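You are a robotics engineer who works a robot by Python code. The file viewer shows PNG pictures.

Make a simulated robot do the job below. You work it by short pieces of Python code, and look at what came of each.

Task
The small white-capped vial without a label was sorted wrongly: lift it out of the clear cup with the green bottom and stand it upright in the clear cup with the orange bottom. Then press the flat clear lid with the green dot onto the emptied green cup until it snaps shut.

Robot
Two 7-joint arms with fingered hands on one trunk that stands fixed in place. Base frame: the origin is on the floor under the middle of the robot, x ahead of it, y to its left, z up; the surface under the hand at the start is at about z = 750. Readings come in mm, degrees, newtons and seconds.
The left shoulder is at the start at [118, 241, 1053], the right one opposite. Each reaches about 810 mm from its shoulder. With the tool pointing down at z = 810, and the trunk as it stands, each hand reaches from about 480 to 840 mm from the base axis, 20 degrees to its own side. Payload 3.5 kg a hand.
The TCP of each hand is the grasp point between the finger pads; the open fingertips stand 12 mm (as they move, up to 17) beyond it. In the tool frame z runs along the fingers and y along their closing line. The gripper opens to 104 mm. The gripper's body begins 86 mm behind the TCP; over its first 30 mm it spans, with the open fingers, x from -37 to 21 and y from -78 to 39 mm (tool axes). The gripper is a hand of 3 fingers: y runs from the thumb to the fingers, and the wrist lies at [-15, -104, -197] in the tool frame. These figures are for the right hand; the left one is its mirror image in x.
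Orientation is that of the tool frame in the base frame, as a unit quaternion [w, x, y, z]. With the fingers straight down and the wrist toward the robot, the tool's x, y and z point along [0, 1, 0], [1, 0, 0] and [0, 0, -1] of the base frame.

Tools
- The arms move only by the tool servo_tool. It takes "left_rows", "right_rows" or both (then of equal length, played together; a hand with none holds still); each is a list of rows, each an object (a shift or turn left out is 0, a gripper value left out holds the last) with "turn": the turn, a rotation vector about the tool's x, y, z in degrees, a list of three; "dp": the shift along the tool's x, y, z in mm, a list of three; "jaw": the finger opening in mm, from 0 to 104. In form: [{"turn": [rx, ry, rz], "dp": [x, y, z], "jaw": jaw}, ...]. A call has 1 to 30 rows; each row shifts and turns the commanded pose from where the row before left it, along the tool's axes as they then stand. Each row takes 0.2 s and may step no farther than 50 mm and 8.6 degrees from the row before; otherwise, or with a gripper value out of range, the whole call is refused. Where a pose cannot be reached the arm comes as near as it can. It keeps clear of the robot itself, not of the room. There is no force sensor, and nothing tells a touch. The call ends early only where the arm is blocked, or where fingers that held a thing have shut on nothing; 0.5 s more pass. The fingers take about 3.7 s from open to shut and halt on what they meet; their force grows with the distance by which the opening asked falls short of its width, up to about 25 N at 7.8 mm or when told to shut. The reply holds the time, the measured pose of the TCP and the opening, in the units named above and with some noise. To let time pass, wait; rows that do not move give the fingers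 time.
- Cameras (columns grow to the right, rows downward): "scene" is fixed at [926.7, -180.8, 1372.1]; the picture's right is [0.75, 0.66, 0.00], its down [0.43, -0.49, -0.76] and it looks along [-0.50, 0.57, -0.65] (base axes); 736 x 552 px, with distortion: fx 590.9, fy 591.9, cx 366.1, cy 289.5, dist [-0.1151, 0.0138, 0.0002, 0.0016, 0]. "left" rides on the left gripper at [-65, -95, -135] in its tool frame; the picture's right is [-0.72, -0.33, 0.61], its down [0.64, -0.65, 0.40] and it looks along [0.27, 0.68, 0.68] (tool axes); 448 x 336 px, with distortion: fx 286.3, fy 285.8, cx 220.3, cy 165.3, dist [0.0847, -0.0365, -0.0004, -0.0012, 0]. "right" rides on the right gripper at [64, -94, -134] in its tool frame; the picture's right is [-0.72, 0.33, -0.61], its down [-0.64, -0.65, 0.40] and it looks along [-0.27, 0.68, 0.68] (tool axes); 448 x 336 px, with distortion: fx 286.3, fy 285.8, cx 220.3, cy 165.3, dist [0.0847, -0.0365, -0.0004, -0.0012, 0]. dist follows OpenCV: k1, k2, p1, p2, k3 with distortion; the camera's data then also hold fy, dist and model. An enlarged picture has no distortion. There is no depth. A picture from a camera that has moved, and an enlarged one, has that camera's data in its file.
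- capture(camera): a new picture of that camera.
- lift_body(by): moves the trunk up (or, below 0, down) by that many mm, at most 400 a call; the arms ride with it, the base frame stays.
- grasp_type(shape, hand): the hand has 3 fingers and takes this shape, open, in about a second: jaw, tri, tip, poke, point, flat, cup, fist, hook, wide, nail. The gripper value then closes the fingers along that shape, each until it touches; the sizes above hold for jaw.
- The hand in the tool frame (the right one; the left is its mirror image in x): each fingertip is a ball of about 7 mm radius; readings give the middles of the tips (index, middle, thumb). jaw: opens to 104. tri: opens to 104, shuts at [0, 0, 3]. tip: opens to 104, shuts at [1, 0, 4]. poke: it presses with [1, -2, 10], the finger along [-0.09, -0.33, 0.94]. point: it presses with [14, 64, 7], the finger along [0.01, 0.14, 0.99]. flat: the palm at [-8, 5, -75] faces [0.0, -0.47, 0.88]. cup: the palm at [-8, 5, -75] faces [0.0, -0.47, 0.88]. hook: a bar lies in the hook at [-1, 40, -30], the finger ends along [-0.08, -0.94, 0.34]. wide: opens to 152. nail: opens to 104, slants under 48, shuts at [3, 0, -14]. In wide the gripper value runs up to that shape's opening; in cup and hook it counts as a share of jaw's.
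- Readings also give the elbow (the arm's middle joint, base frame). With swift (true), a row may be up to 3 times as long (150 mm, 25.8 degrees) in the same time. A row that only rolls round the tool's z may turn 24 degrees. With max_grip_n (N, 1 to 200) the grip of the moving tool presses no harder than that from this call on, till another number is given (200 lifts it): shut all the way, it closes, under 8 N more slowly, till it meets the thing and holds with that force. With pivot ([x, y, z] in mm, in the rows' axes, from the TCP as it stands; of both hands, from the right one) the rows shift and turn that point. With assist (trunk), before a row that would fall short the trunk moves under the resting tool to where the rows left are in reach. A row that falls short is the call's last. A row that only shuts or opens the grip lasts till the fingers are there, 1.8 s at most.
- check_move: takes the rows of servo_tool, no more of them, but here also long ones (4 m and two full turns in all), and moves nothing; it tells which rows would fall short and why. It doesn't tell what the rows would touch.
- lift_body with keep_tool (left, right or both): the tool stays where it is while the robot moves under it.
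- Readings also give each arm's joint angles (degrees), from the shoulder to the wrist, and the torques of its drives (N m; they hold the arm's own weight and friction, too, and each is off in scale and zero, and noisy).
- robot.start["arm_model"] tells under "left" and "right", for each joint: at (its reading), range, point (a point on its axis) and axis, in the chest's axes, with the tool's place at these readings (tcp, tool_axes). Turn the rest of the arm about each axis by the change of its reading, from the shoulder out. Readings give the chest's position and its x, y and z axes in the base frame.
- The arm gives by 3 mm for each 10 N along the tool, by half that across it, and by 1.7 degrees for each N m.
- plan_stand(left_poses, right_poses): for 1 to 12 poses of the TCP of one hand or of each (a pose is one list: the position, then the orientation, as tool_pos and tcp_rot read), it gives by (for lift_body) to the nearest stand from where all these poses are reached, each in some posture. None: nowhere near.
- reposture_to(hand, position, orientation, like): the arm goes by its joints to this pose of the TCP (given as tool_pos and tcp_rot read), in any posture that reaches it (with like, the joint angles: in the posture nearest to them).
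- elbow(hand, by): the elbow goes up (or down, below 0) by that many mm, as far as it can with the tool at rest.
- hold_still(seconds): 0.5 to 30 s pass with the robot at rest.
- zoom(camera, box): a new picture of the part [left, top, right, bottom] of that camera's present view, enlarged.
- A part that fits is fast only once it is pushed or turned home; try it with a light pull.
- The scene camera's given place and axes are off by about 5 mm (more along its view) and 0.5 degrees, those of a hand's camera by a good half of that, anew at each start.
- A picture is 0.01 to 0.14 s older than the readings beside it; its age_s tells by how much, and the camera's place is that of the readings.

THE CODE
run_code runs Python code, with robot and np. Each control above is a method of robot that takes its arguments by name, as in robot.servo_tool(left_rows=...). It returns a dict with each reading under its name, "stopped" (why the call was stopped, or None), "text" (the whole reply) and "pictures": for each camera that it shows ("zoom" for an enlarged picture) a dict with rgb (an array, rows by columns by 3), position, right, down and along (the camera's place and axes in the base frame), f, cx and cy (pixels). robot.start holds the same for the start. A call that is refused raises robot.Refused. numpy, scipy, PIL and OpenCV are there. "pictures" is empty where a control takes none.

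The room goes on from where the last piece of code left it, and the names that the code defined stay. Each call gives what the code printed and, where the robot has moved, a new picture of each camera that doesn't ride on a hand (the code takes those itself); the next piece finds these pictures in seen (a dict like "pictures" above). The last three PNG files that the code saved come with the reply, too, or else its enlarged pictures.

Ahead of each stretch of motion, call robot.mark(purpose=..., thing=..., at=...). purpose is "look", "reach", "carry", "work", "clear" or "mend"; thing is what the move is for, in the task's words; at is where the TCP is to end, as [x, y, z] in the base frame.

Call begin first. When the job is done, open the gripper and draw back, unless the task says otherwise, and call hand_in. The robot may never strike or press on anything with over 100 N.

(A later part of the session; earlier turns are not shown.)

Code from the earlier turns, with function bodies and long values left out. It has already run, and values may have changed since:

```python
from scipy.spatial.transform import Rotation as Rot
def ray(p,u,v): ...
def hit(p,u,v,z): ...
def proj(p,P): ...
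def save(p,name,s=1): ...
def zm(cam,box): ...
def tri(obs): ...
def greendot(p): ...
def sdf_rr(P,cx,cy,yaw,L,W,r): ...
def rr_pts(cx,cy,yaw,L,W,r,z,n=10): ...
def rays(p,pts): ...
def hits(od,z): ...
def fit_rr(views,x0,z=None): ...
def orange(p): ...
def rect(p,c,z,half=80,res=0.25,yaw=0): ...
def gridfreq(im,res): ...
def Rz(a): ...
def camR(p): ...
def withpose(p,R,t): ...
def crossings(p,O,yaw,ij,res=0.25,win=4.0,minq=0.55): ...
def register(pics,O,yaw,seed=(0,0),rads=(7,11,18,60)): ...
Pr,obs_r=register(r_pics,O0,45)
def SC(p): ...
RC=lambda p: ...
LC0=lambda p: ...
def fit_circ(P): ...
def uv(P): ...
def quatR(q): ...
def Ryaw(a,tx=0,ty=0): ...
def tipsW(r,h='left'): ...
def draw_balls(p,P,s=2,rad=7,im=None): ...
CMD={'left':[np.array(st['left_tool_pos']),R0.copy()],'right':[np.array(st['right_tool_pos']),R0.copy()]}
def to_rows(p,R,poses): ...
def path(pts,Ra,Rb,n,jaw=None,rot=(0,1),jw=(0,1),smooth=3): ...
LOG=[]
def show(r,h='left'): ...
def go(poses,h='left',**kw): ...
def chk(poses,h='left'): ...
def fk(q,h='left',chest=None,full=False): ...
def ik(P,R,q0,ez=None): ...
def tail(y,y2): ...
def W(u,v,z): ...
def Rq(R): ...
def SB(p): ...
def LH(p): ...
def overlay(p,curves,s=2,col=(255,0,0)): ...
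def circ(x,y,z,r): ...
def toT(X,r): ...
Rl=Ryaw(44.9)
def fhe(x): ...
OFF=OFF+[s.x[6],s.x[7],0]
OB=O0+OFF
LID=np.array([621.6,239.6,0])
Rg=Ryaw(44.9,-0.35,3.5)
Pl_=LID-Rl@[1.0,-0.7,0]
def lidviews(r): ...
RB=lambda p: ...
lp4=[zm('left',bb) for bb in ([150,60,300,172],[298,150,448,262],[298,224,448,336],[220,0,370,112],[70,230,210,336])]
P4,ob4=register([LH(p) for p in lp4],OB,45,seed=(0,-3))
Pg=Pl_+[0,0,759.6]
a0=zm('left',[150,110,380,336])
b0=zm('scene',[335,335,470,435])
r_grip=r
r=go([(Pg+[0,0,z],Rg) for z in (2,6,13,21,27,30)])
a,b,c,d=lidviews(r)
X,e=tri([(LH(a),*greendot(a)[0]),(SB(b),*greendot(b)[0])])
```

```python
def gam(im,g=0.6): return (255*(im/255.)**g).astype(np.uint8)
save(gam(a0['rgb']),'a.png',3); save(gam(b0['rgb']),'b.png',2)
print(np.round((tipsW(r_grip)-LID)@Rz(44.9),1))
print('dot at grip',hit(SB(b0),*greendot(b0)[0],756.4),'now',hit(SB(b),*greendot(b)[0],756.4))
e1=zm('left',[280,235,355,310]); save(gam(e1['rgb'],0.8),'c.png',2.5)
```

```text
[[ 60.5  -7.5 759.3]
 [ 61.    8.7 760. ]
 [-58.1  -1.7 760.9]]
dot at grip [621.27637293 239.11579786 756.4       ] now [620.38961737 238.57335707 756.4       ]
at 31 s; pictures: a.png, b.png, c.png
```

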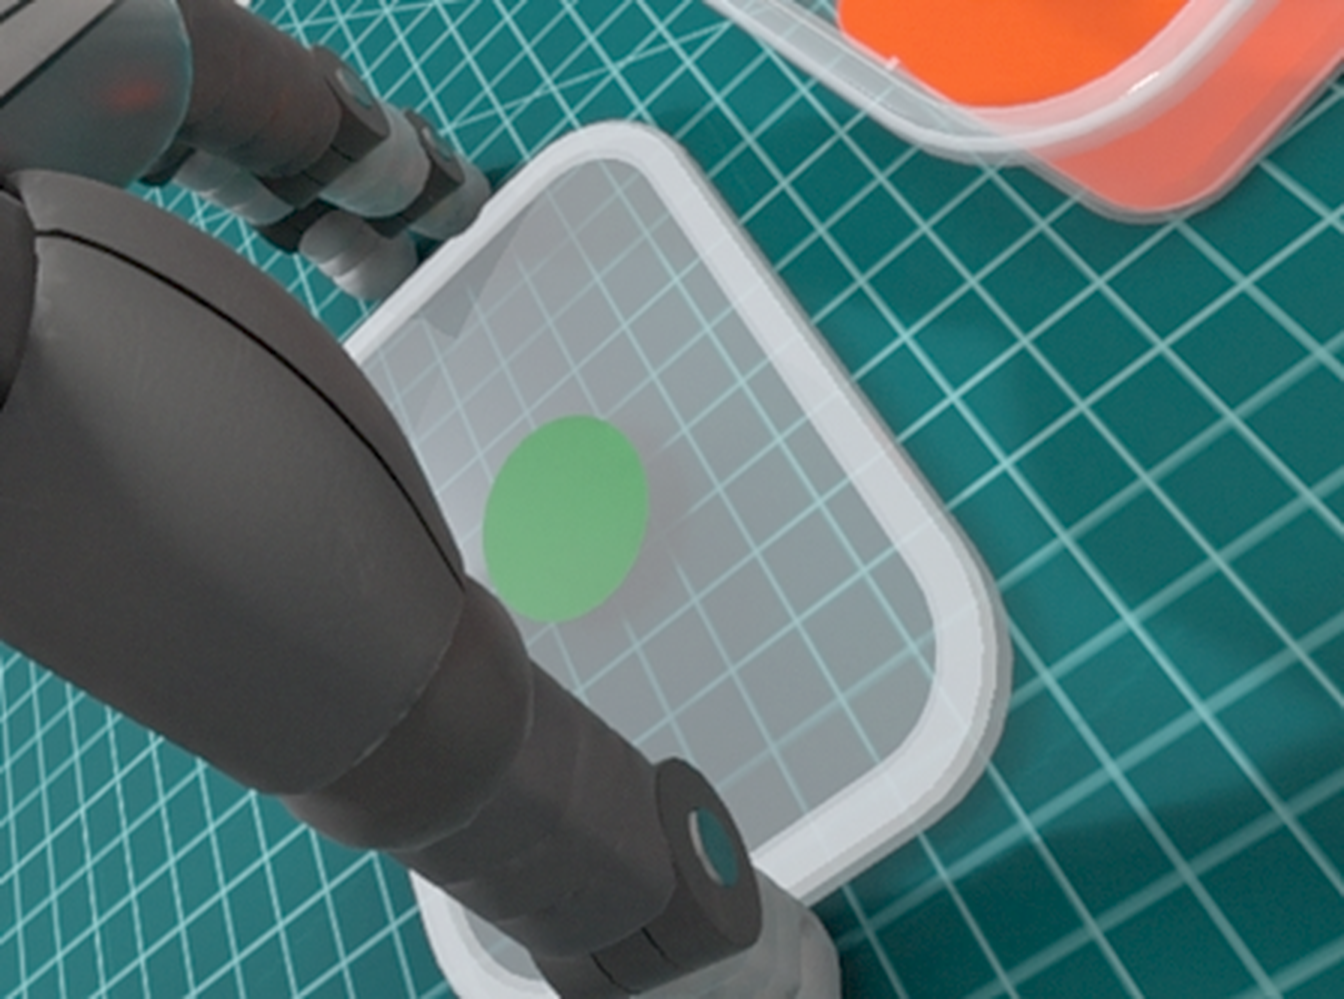

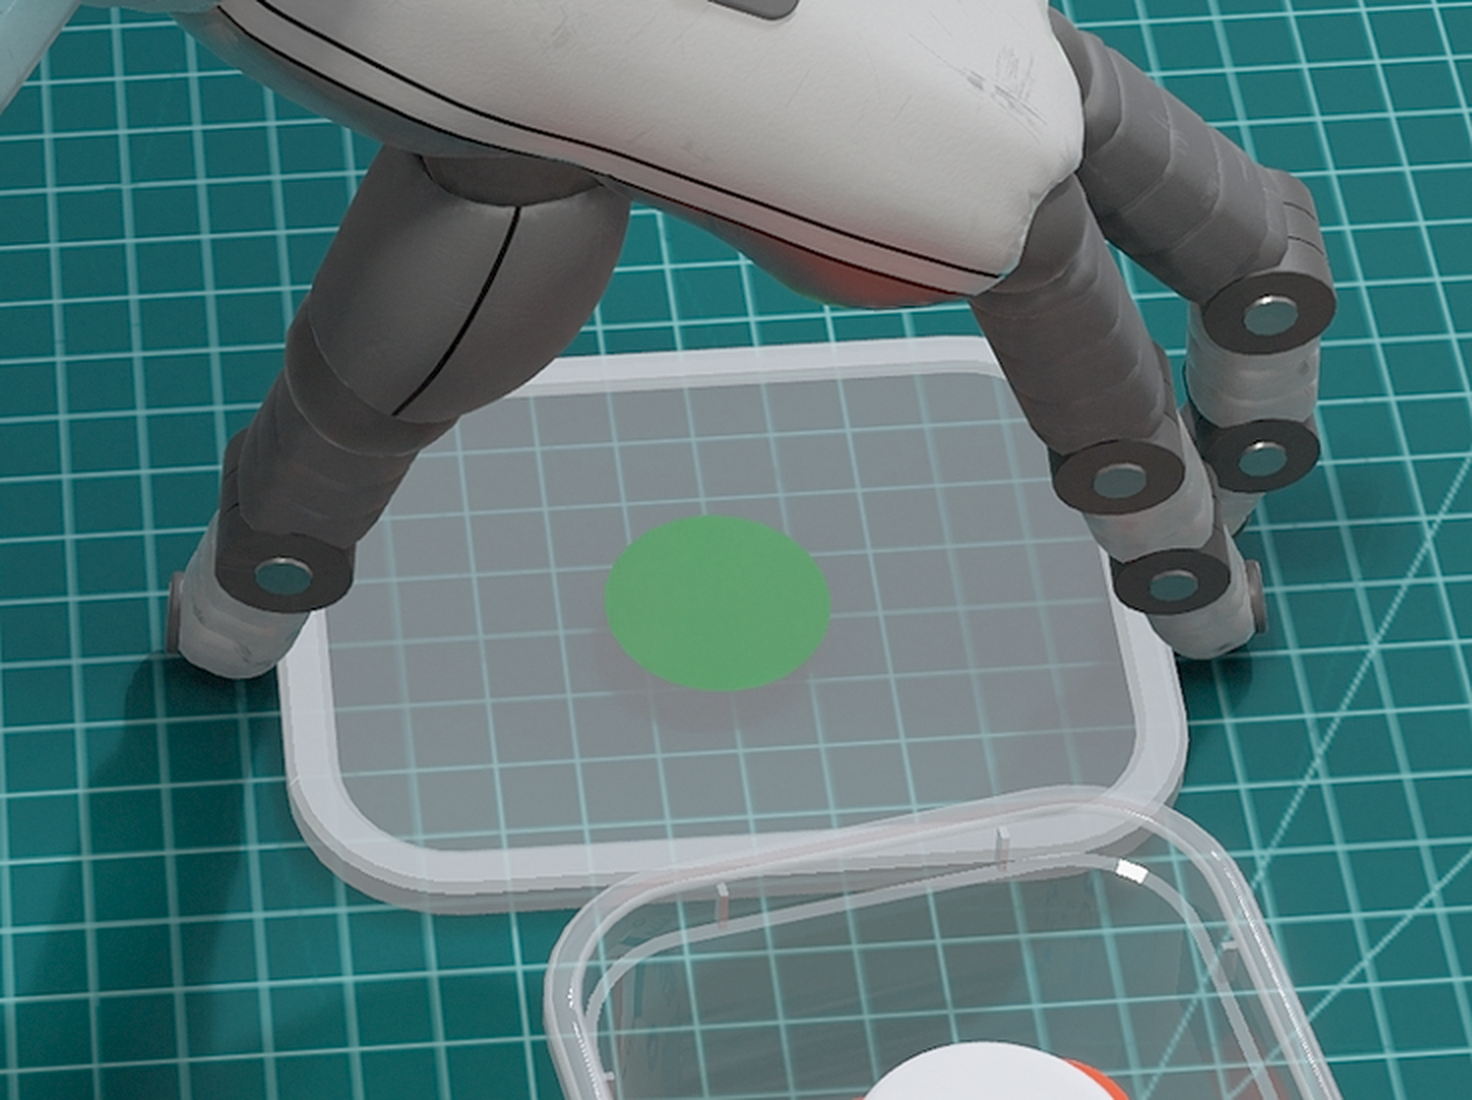

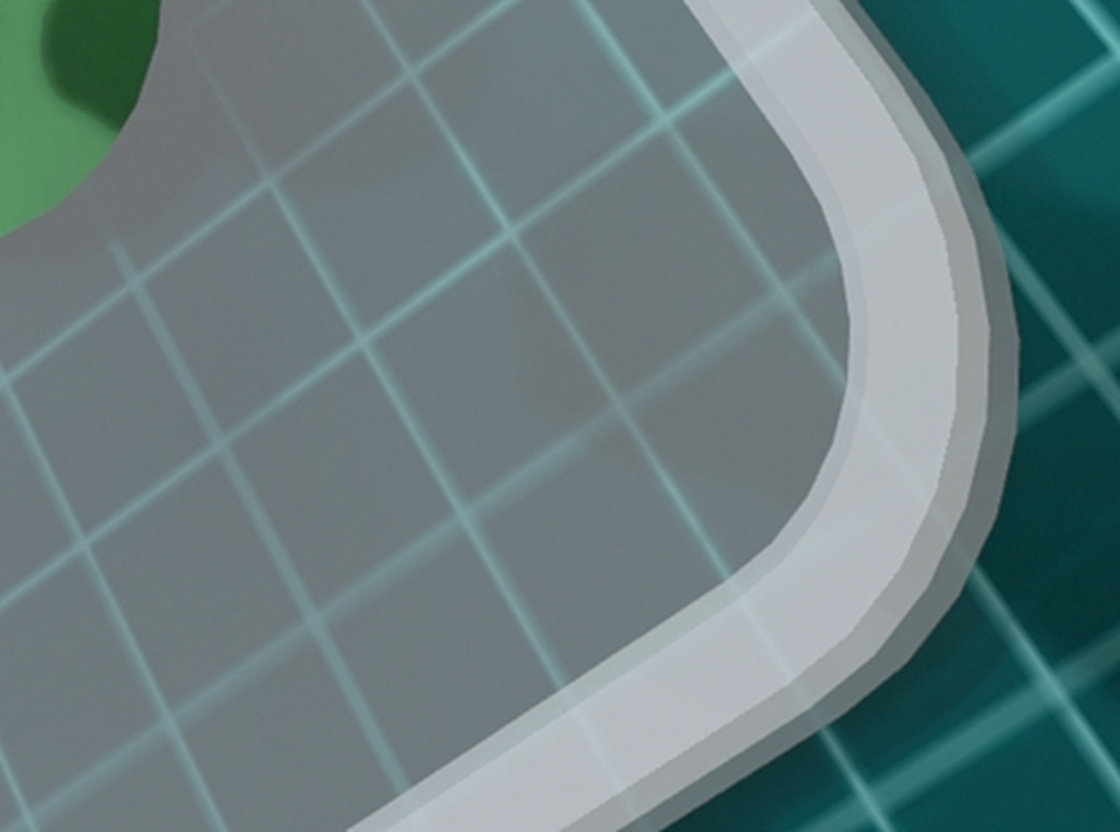

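```python
LID=np.array([620.5,238.8,0]); Rg=Ryaw(44.9,-1.1,3.0)
Pl_=LID-Rl@[1.0,-0.3,0]
robot.mark(purpose='mend',thing='flat clear lid with the green dot',at=[float(Pl_[0]),float(Pl_[1]),760])
poses=path([CMD['left'][0],Pl_+[0,0,769.5]],CMD['left'][1],Rg,14)
poses=[(p,R,110) for p,R,_ in poses]
r=go(poses,max_grip_n=200)
a,b,c,d=lidviews(r); print(np.round((tipsW(r)-LID)@Rz(44.9),1))
```

```text
t 35.0 stopped None pos [622.2, 239.4, 770.9] err [0.8 1.1 1.4] roterr [0.29 0.44 0.09] w 107.0
  tips [[-5.2, 57.0, 2.9], [11.3, 62.0, 1.5], [-0.6, -62.1, 0.6]] elbow [357.3, 373.2, 922.1] chest [99.0, 0.2, 1058.8]
  q [74.3, 30.4, -61.2, 93.5, 24.2, -107.0, 86.9] tau [13.72, 1.61, 4.65, 2.32, -0.63, 0.13, 0.02]
[[ 58.7  -5.9 768.5]
 [ 63.7  10.5 770.9]
 [-60.5  -1.2 769.4]]
at 35 s; pictures: scene, a.png, b.png, c.png
```

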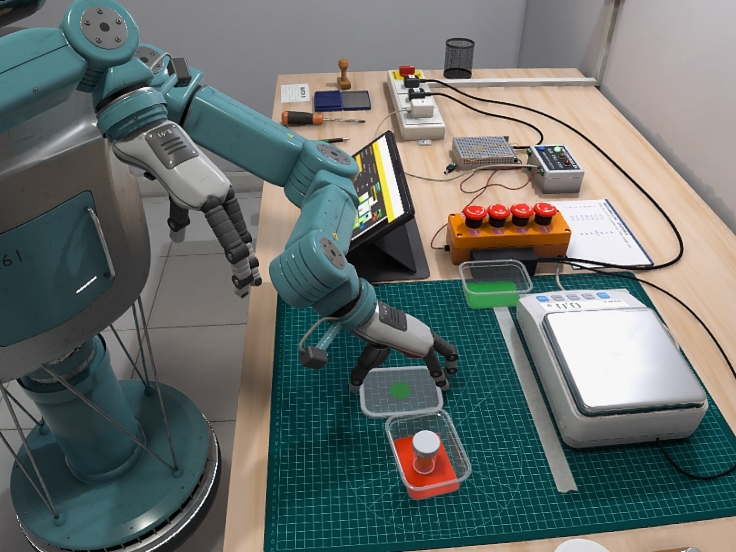

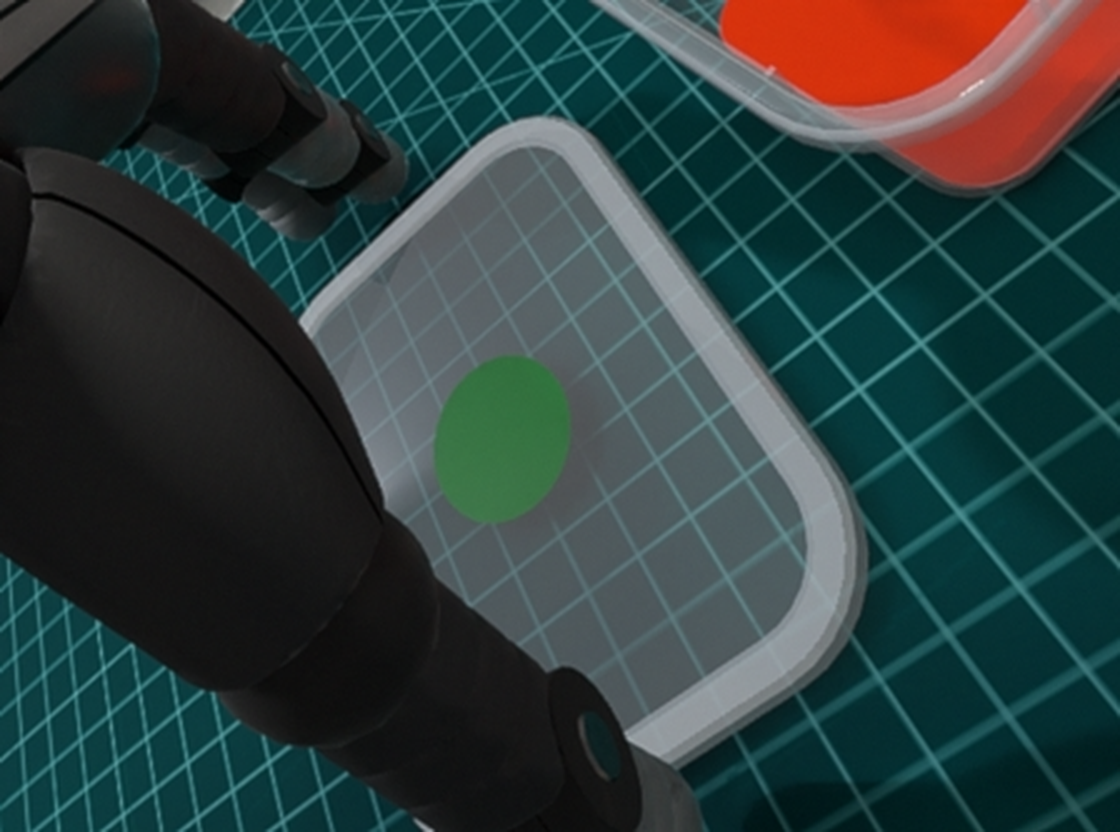

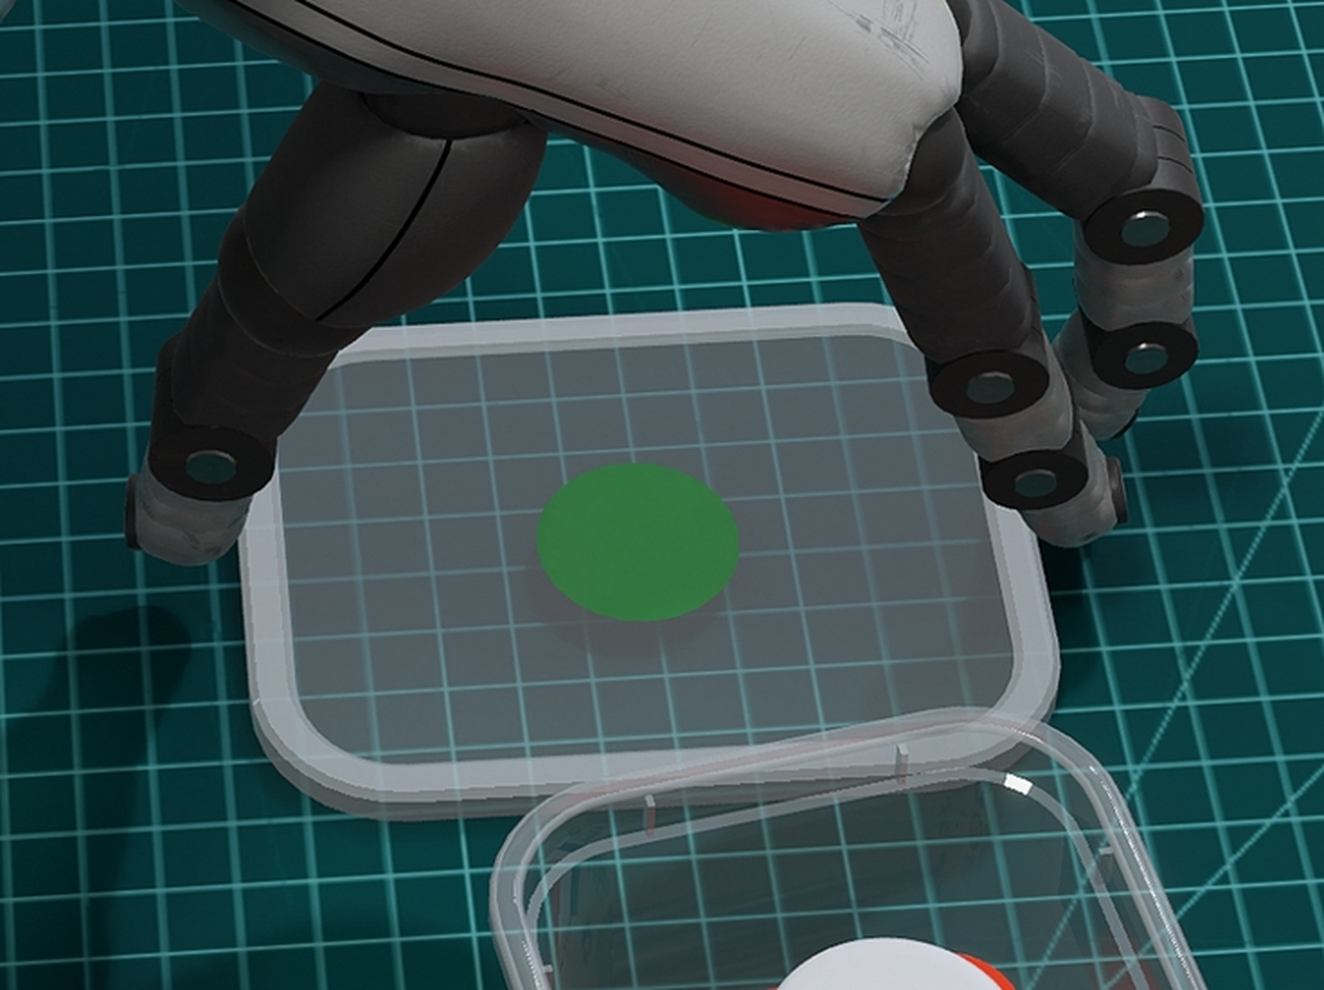

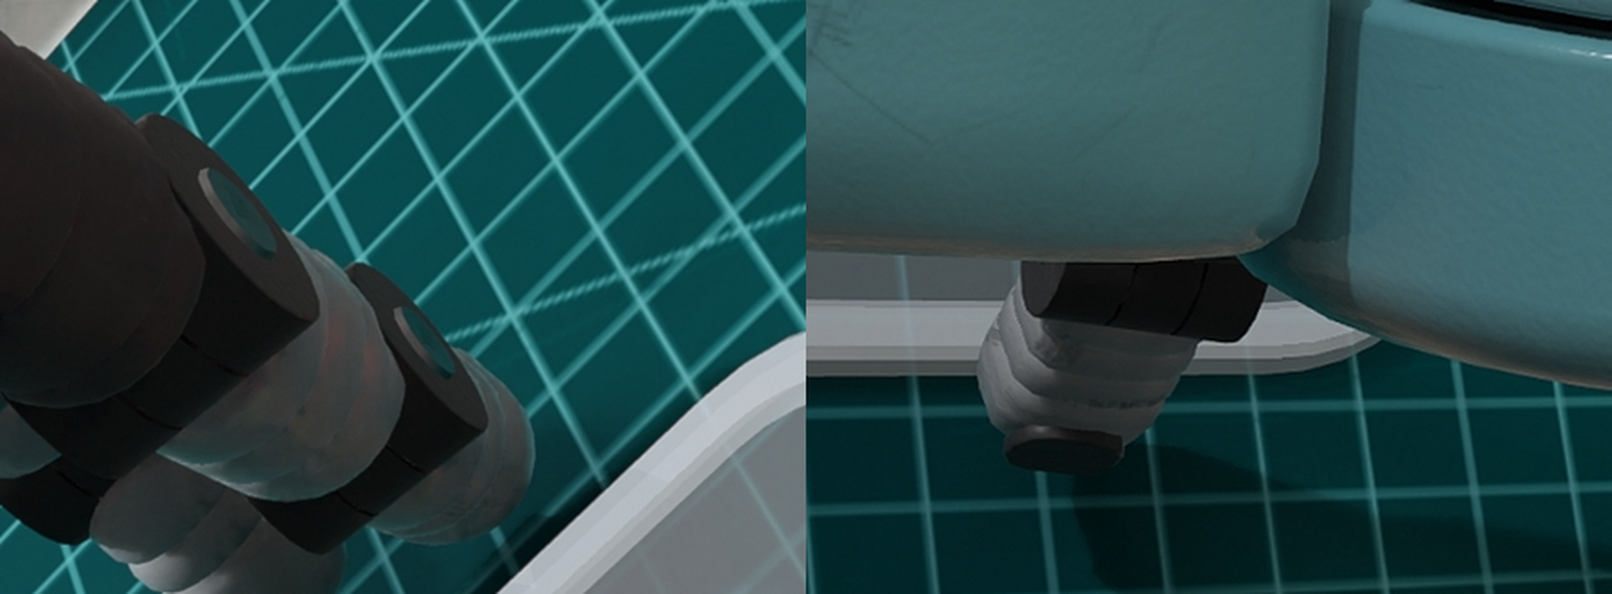

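```python
Pl_=LID-Rl@[1.0,0.6,0]
poses=[(p,R,114) for p,R,_ in path([CMD['left'][0],Pl_+[0,0,765],Pl_+[0,0,757.5]],Rg,Rg,6)]
r=go(poses)
a,b,c,d=lidviews(r); print(np.round((tipsW(r)-LID)@Rz(44.9),1))
def wrench(r,r0):
    q=np.array(r['left_joint angles']); p,R=fk(q); J=np.zeros((6,7))
    for i in range(7):
        dq=q.copy(); dq[i]+=0.01; p2,R2=fk(dq); J[:3,i]=(p2-p)/1000/np.radians(.01); J[3:,i]=Rot.from_matrix(R2@R.T).as_rotvec()/np.radians(.01)
    dt=np.array(r['left_joint torques'])-np.array(r0['left_joint torques']); w=1/np.array([.4,.4,.25,.15,.05,.05,.04])
    Aa=np.vstack([-J.T*w[:,None],np.diag([.2,.2,.01,5,5,5])]); F=np.linalg.lstsq(Aa,np.r_[dt*w,np.zeros(6)],rcond=None)[0]
    return np.round(F[:3]@Rz(45),1),np.round(F[3:]@Rz(45),2)
r_free=LOG[-2]; print(wrench(r,r_free),wrench(r_grip,r_free))
```

```text
t 37.1 stopped None pos [619.4, 239.1, 759.7] err [-1.4  1.4  2.2] roterr [-0.03 -0.05  0.08] w 118.1
  tips [[-5.6, 65.9, -1.9], [10.2, 64.0, 0.8], [-0.1, -64.2, -1.2]] elbow [354.6, 368.5, 914.6] chest [98.7, 0.1, 1058.9]
  q [73.0, 30.5, -61.5, 93.4, 23.2, -105.5, 87.7] tau [12.25, 0.95, 3.64, 1.87, -0.27, 0.08, 0.0]
[[ 65.3  -4.8 762.6]
 [ 63.4  11.1 760.7]
 [-64.8   0.9 759.6]]
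(array([0.5, 0.5, 3.2]), array([-0.12,  0.07, -0.08])) (array([-0.2,  0.9,  4.7]), array([-0.13, -0.11, -0.04]))
at 37 s; pictures: scene, a.png, b.png, c.png
```

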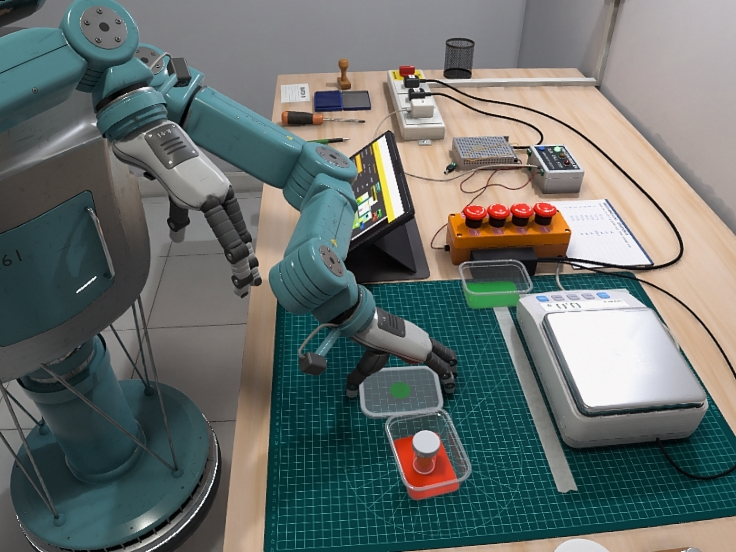

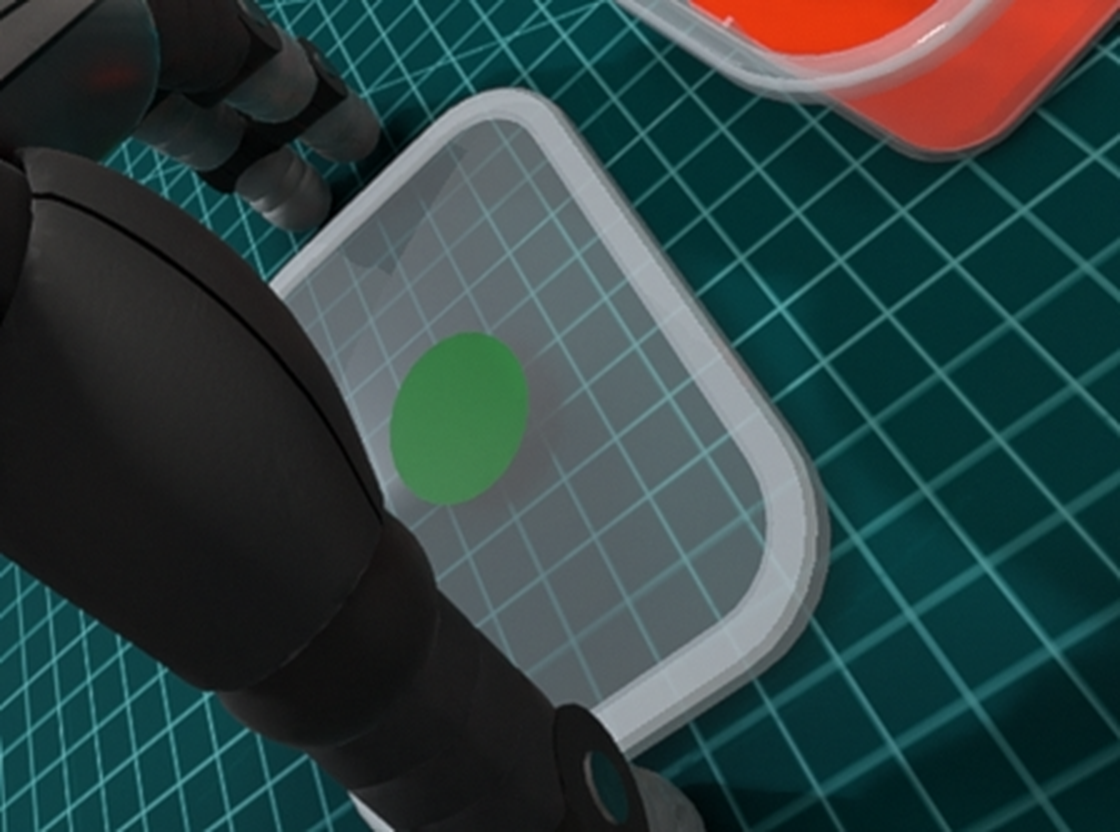

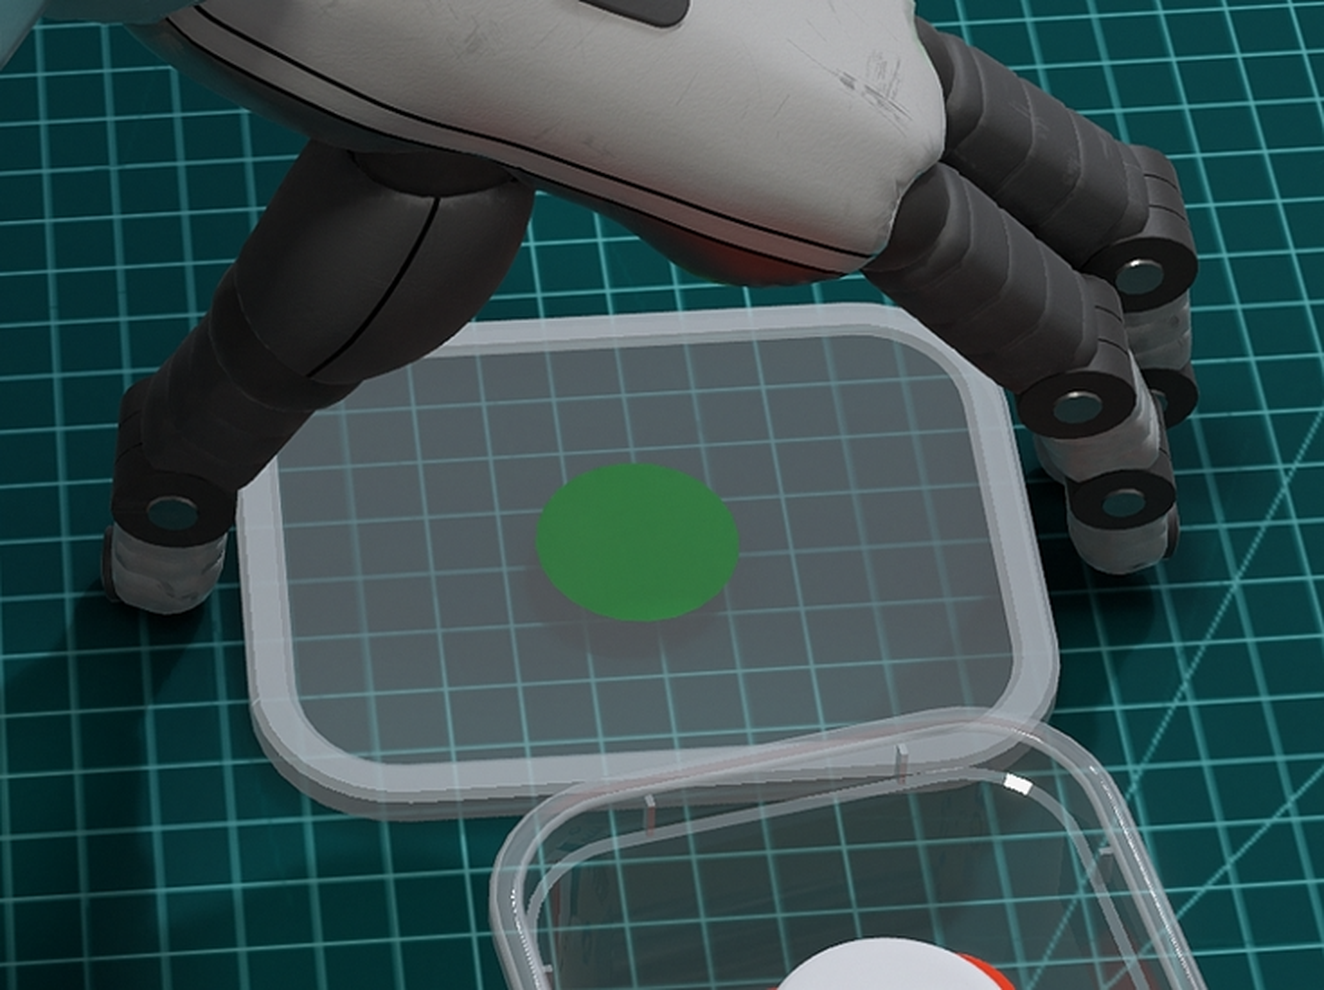

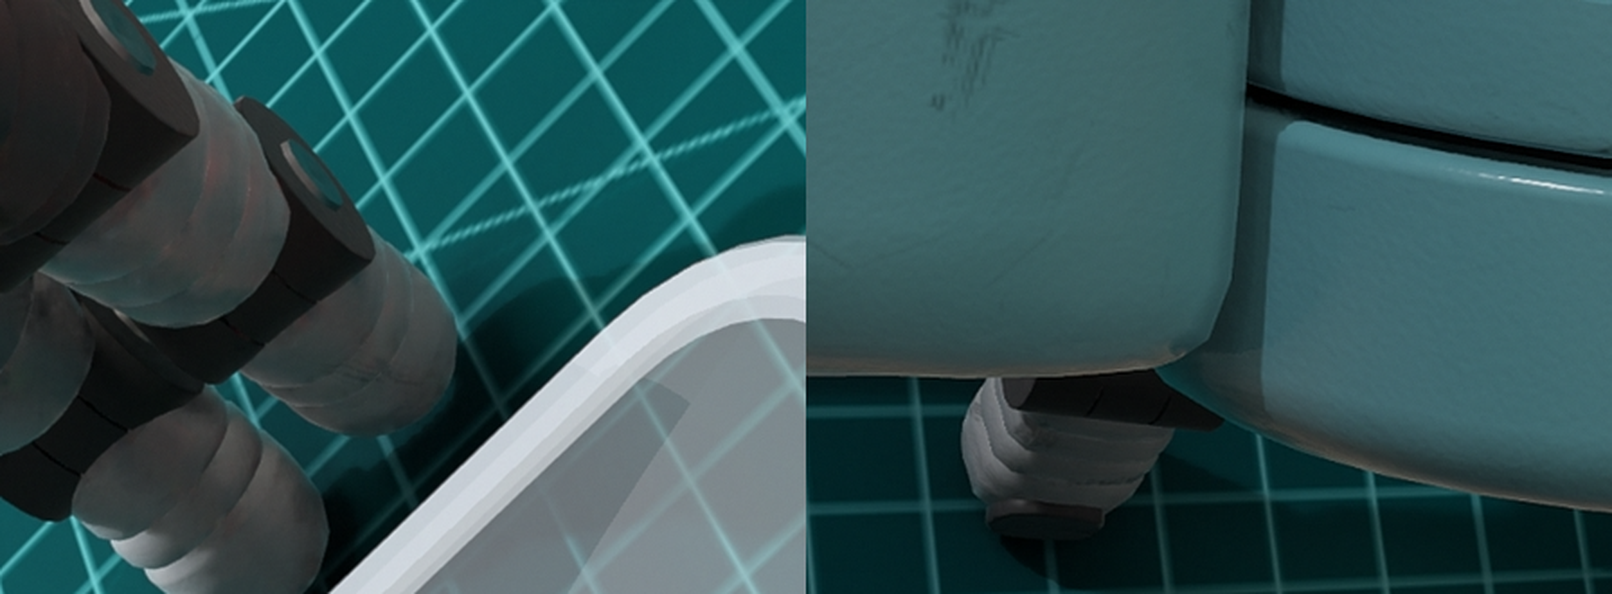

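```python
r=go([(CMD['left'][0],Rg,0)],max_grip_n=2.5)
a,b,c,d=lidviews(r); print(np.round((tipsW(r)-LID)@Rz(44.9),1)); print(wrench(r,r_free))
print('dot',hit(SB(b),*greendot(b)[0],756.4))
```

```text
t 37.7 stopped None pos [621.8, 238.8, 759.6] err [1.  1.1 2.1] roterr [ 0.28 -0.18  0.19] w 116.4
  tips [[-6.5, 62.5, -0.1], [10.1, 61.9, 1.0], [1.3, -60.6, -0.4]] elbow [355.0, 371.5, 915.6] chest [98.6, 0.1, 1058.9]
  q [73.0, 30.5, -61.3, 93.3, 23.5, -105.6, 87.6] tau [11.6, 2.19, 3.71, 1.75, -0.52, 0.21, 0.04]
[[ 6.340e+01 -7.600e+00  7.603e+02]
 [ 6.290e+01  9.000e+00  7.600e+02]
 [-5.970e+01  6.000e-01  7.592e+02]]
(array([-0.7, -0.1,  4.1]), array([0.12, 0.17, 0.04]))
dot [620.35888755 238.75963614 756.4       ]
at 38 s; pictures: scene, a.png, b.png, c.png
```

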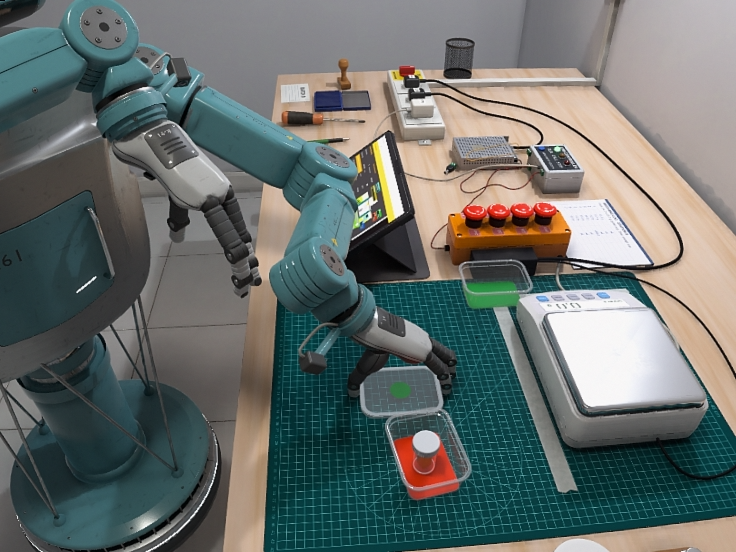

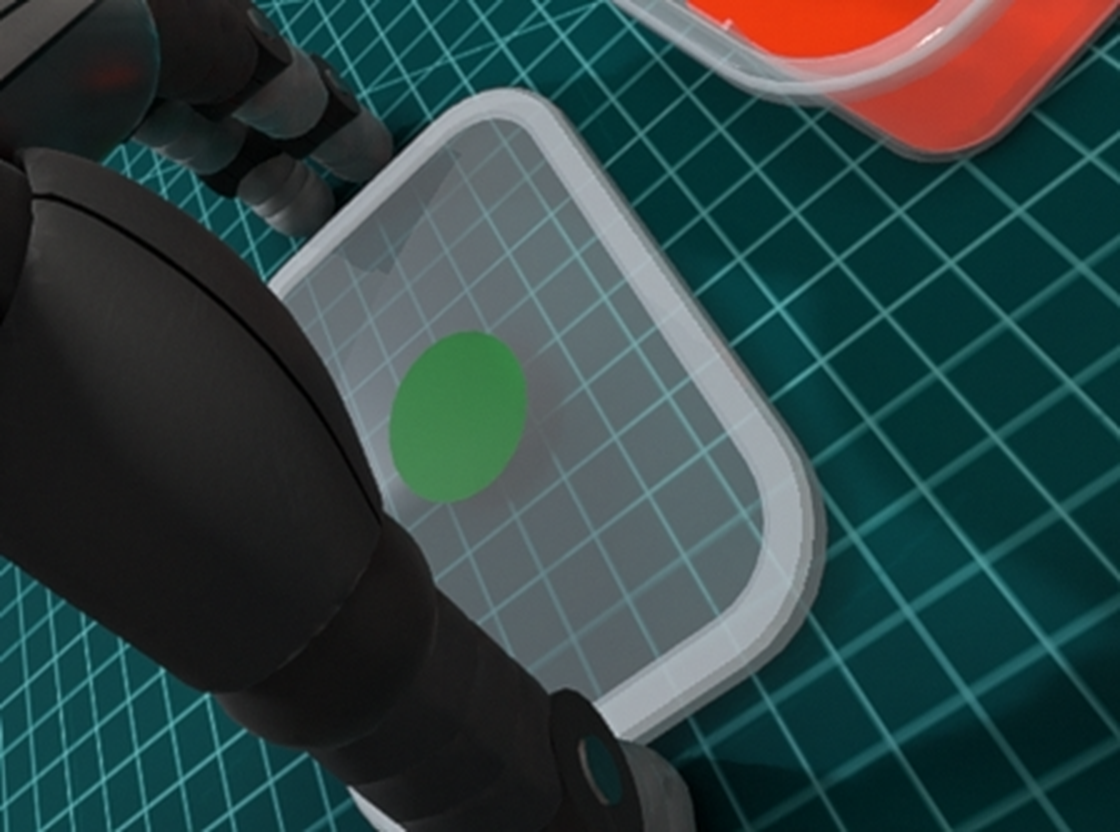

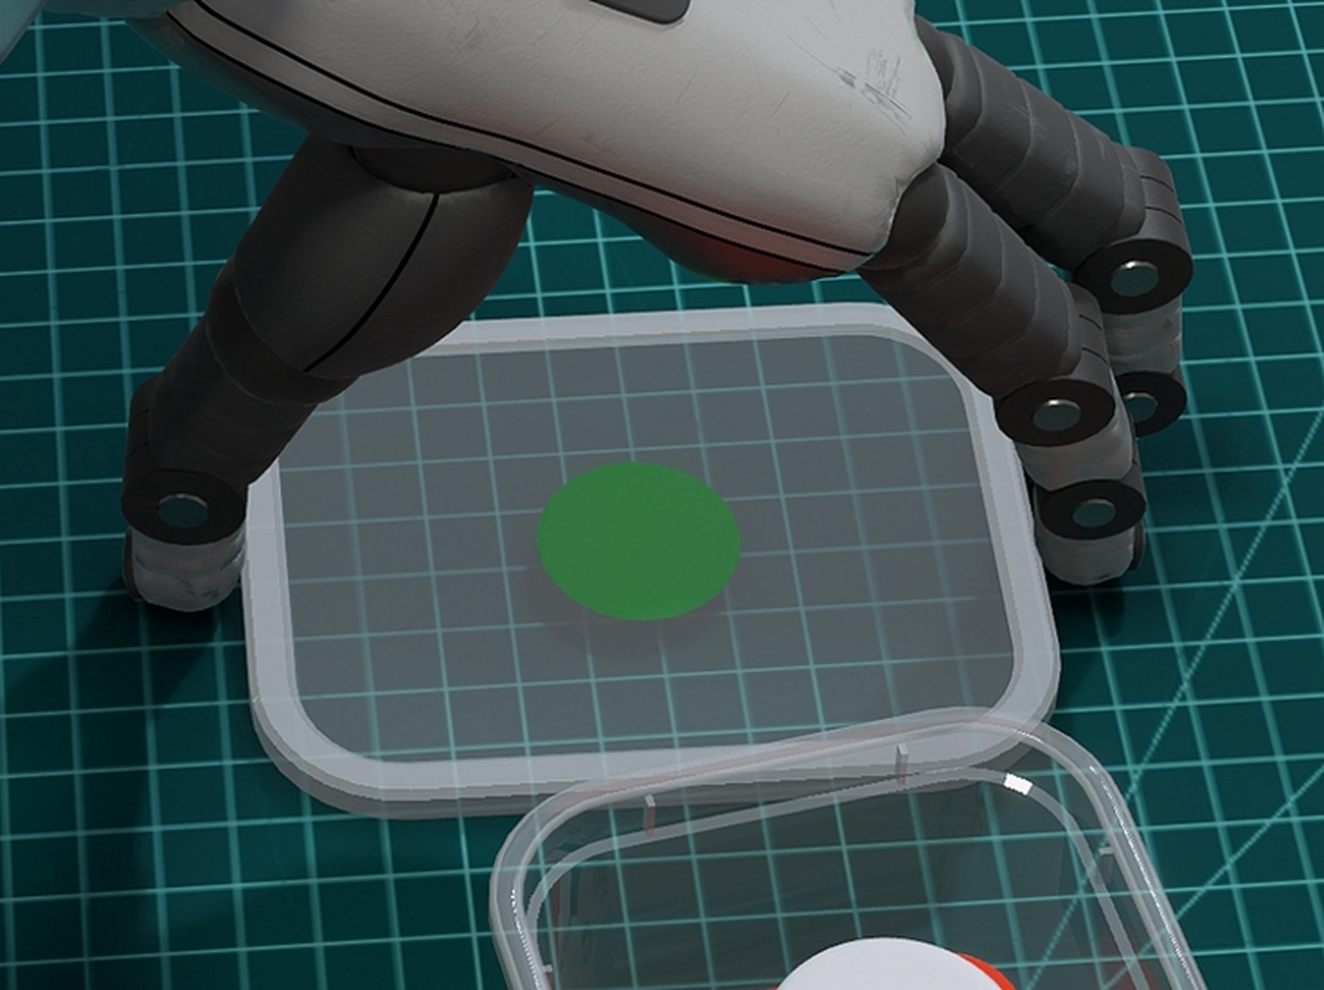

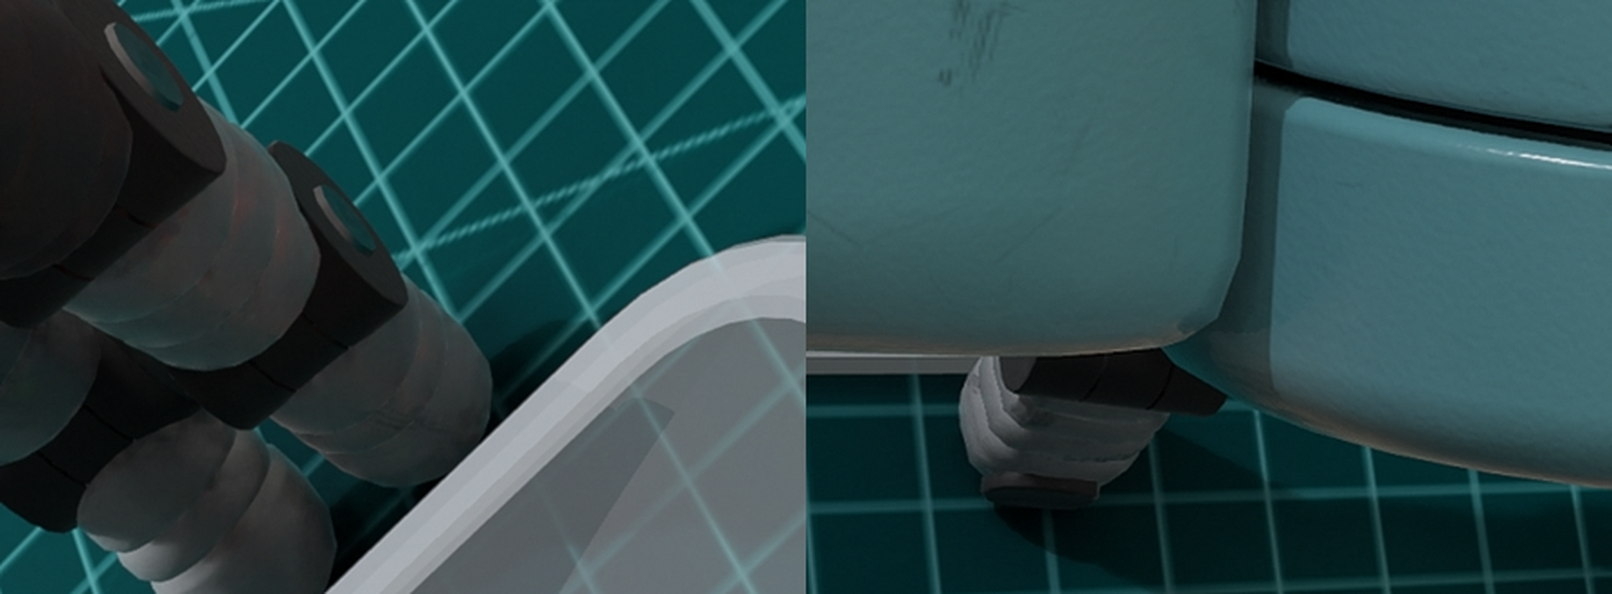

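```python
r=robot.hold_still(seconds=0.5); show(r); LOG.append(r)
a,b,c,d=lidviews(r); print(np.round((tipsW(r)-LID)@Rz(44.9),1)); print(wrench(r,r_free))
print('dot',hit(SB(b),*greendot(b)[0],756.4))
np.set_printoptions(suppress=True)
```

```text
t 38.2 stopped None pos [622.2, 239.1, 759.8] err [1.4 1.4 2.3] roterr [ 0.03 -0.2   0.18] w 113.9
  tips [[-5.7, 65.4, -1.8], [10.9, 61.8, 2.6], [-0.1, -62.0, 0.0]] elbow [355.0, 371.5, 915.6] chest [98.5, -0.0, 1058.9]
  q [73.0, 30.5, -61.4, 93.4, 23.2, -105.6, 87.6] tau [11.69, 1.74, 3.16, 1.7, -0.19, 0.04, 0.08]
[[ 66.8  -7.  762.5]
 [ 63.3   9.8 758.9]
 [-60.6  -0.9 758.6]]
(array([ 0.5, -0.2,  4.6]), array([ 0.04,  0.12, -0.09]))
dot [620.50145986 238.6030966  756.4       ]
at 38 s; pictures: scene, a.png, b.png, c.png
```

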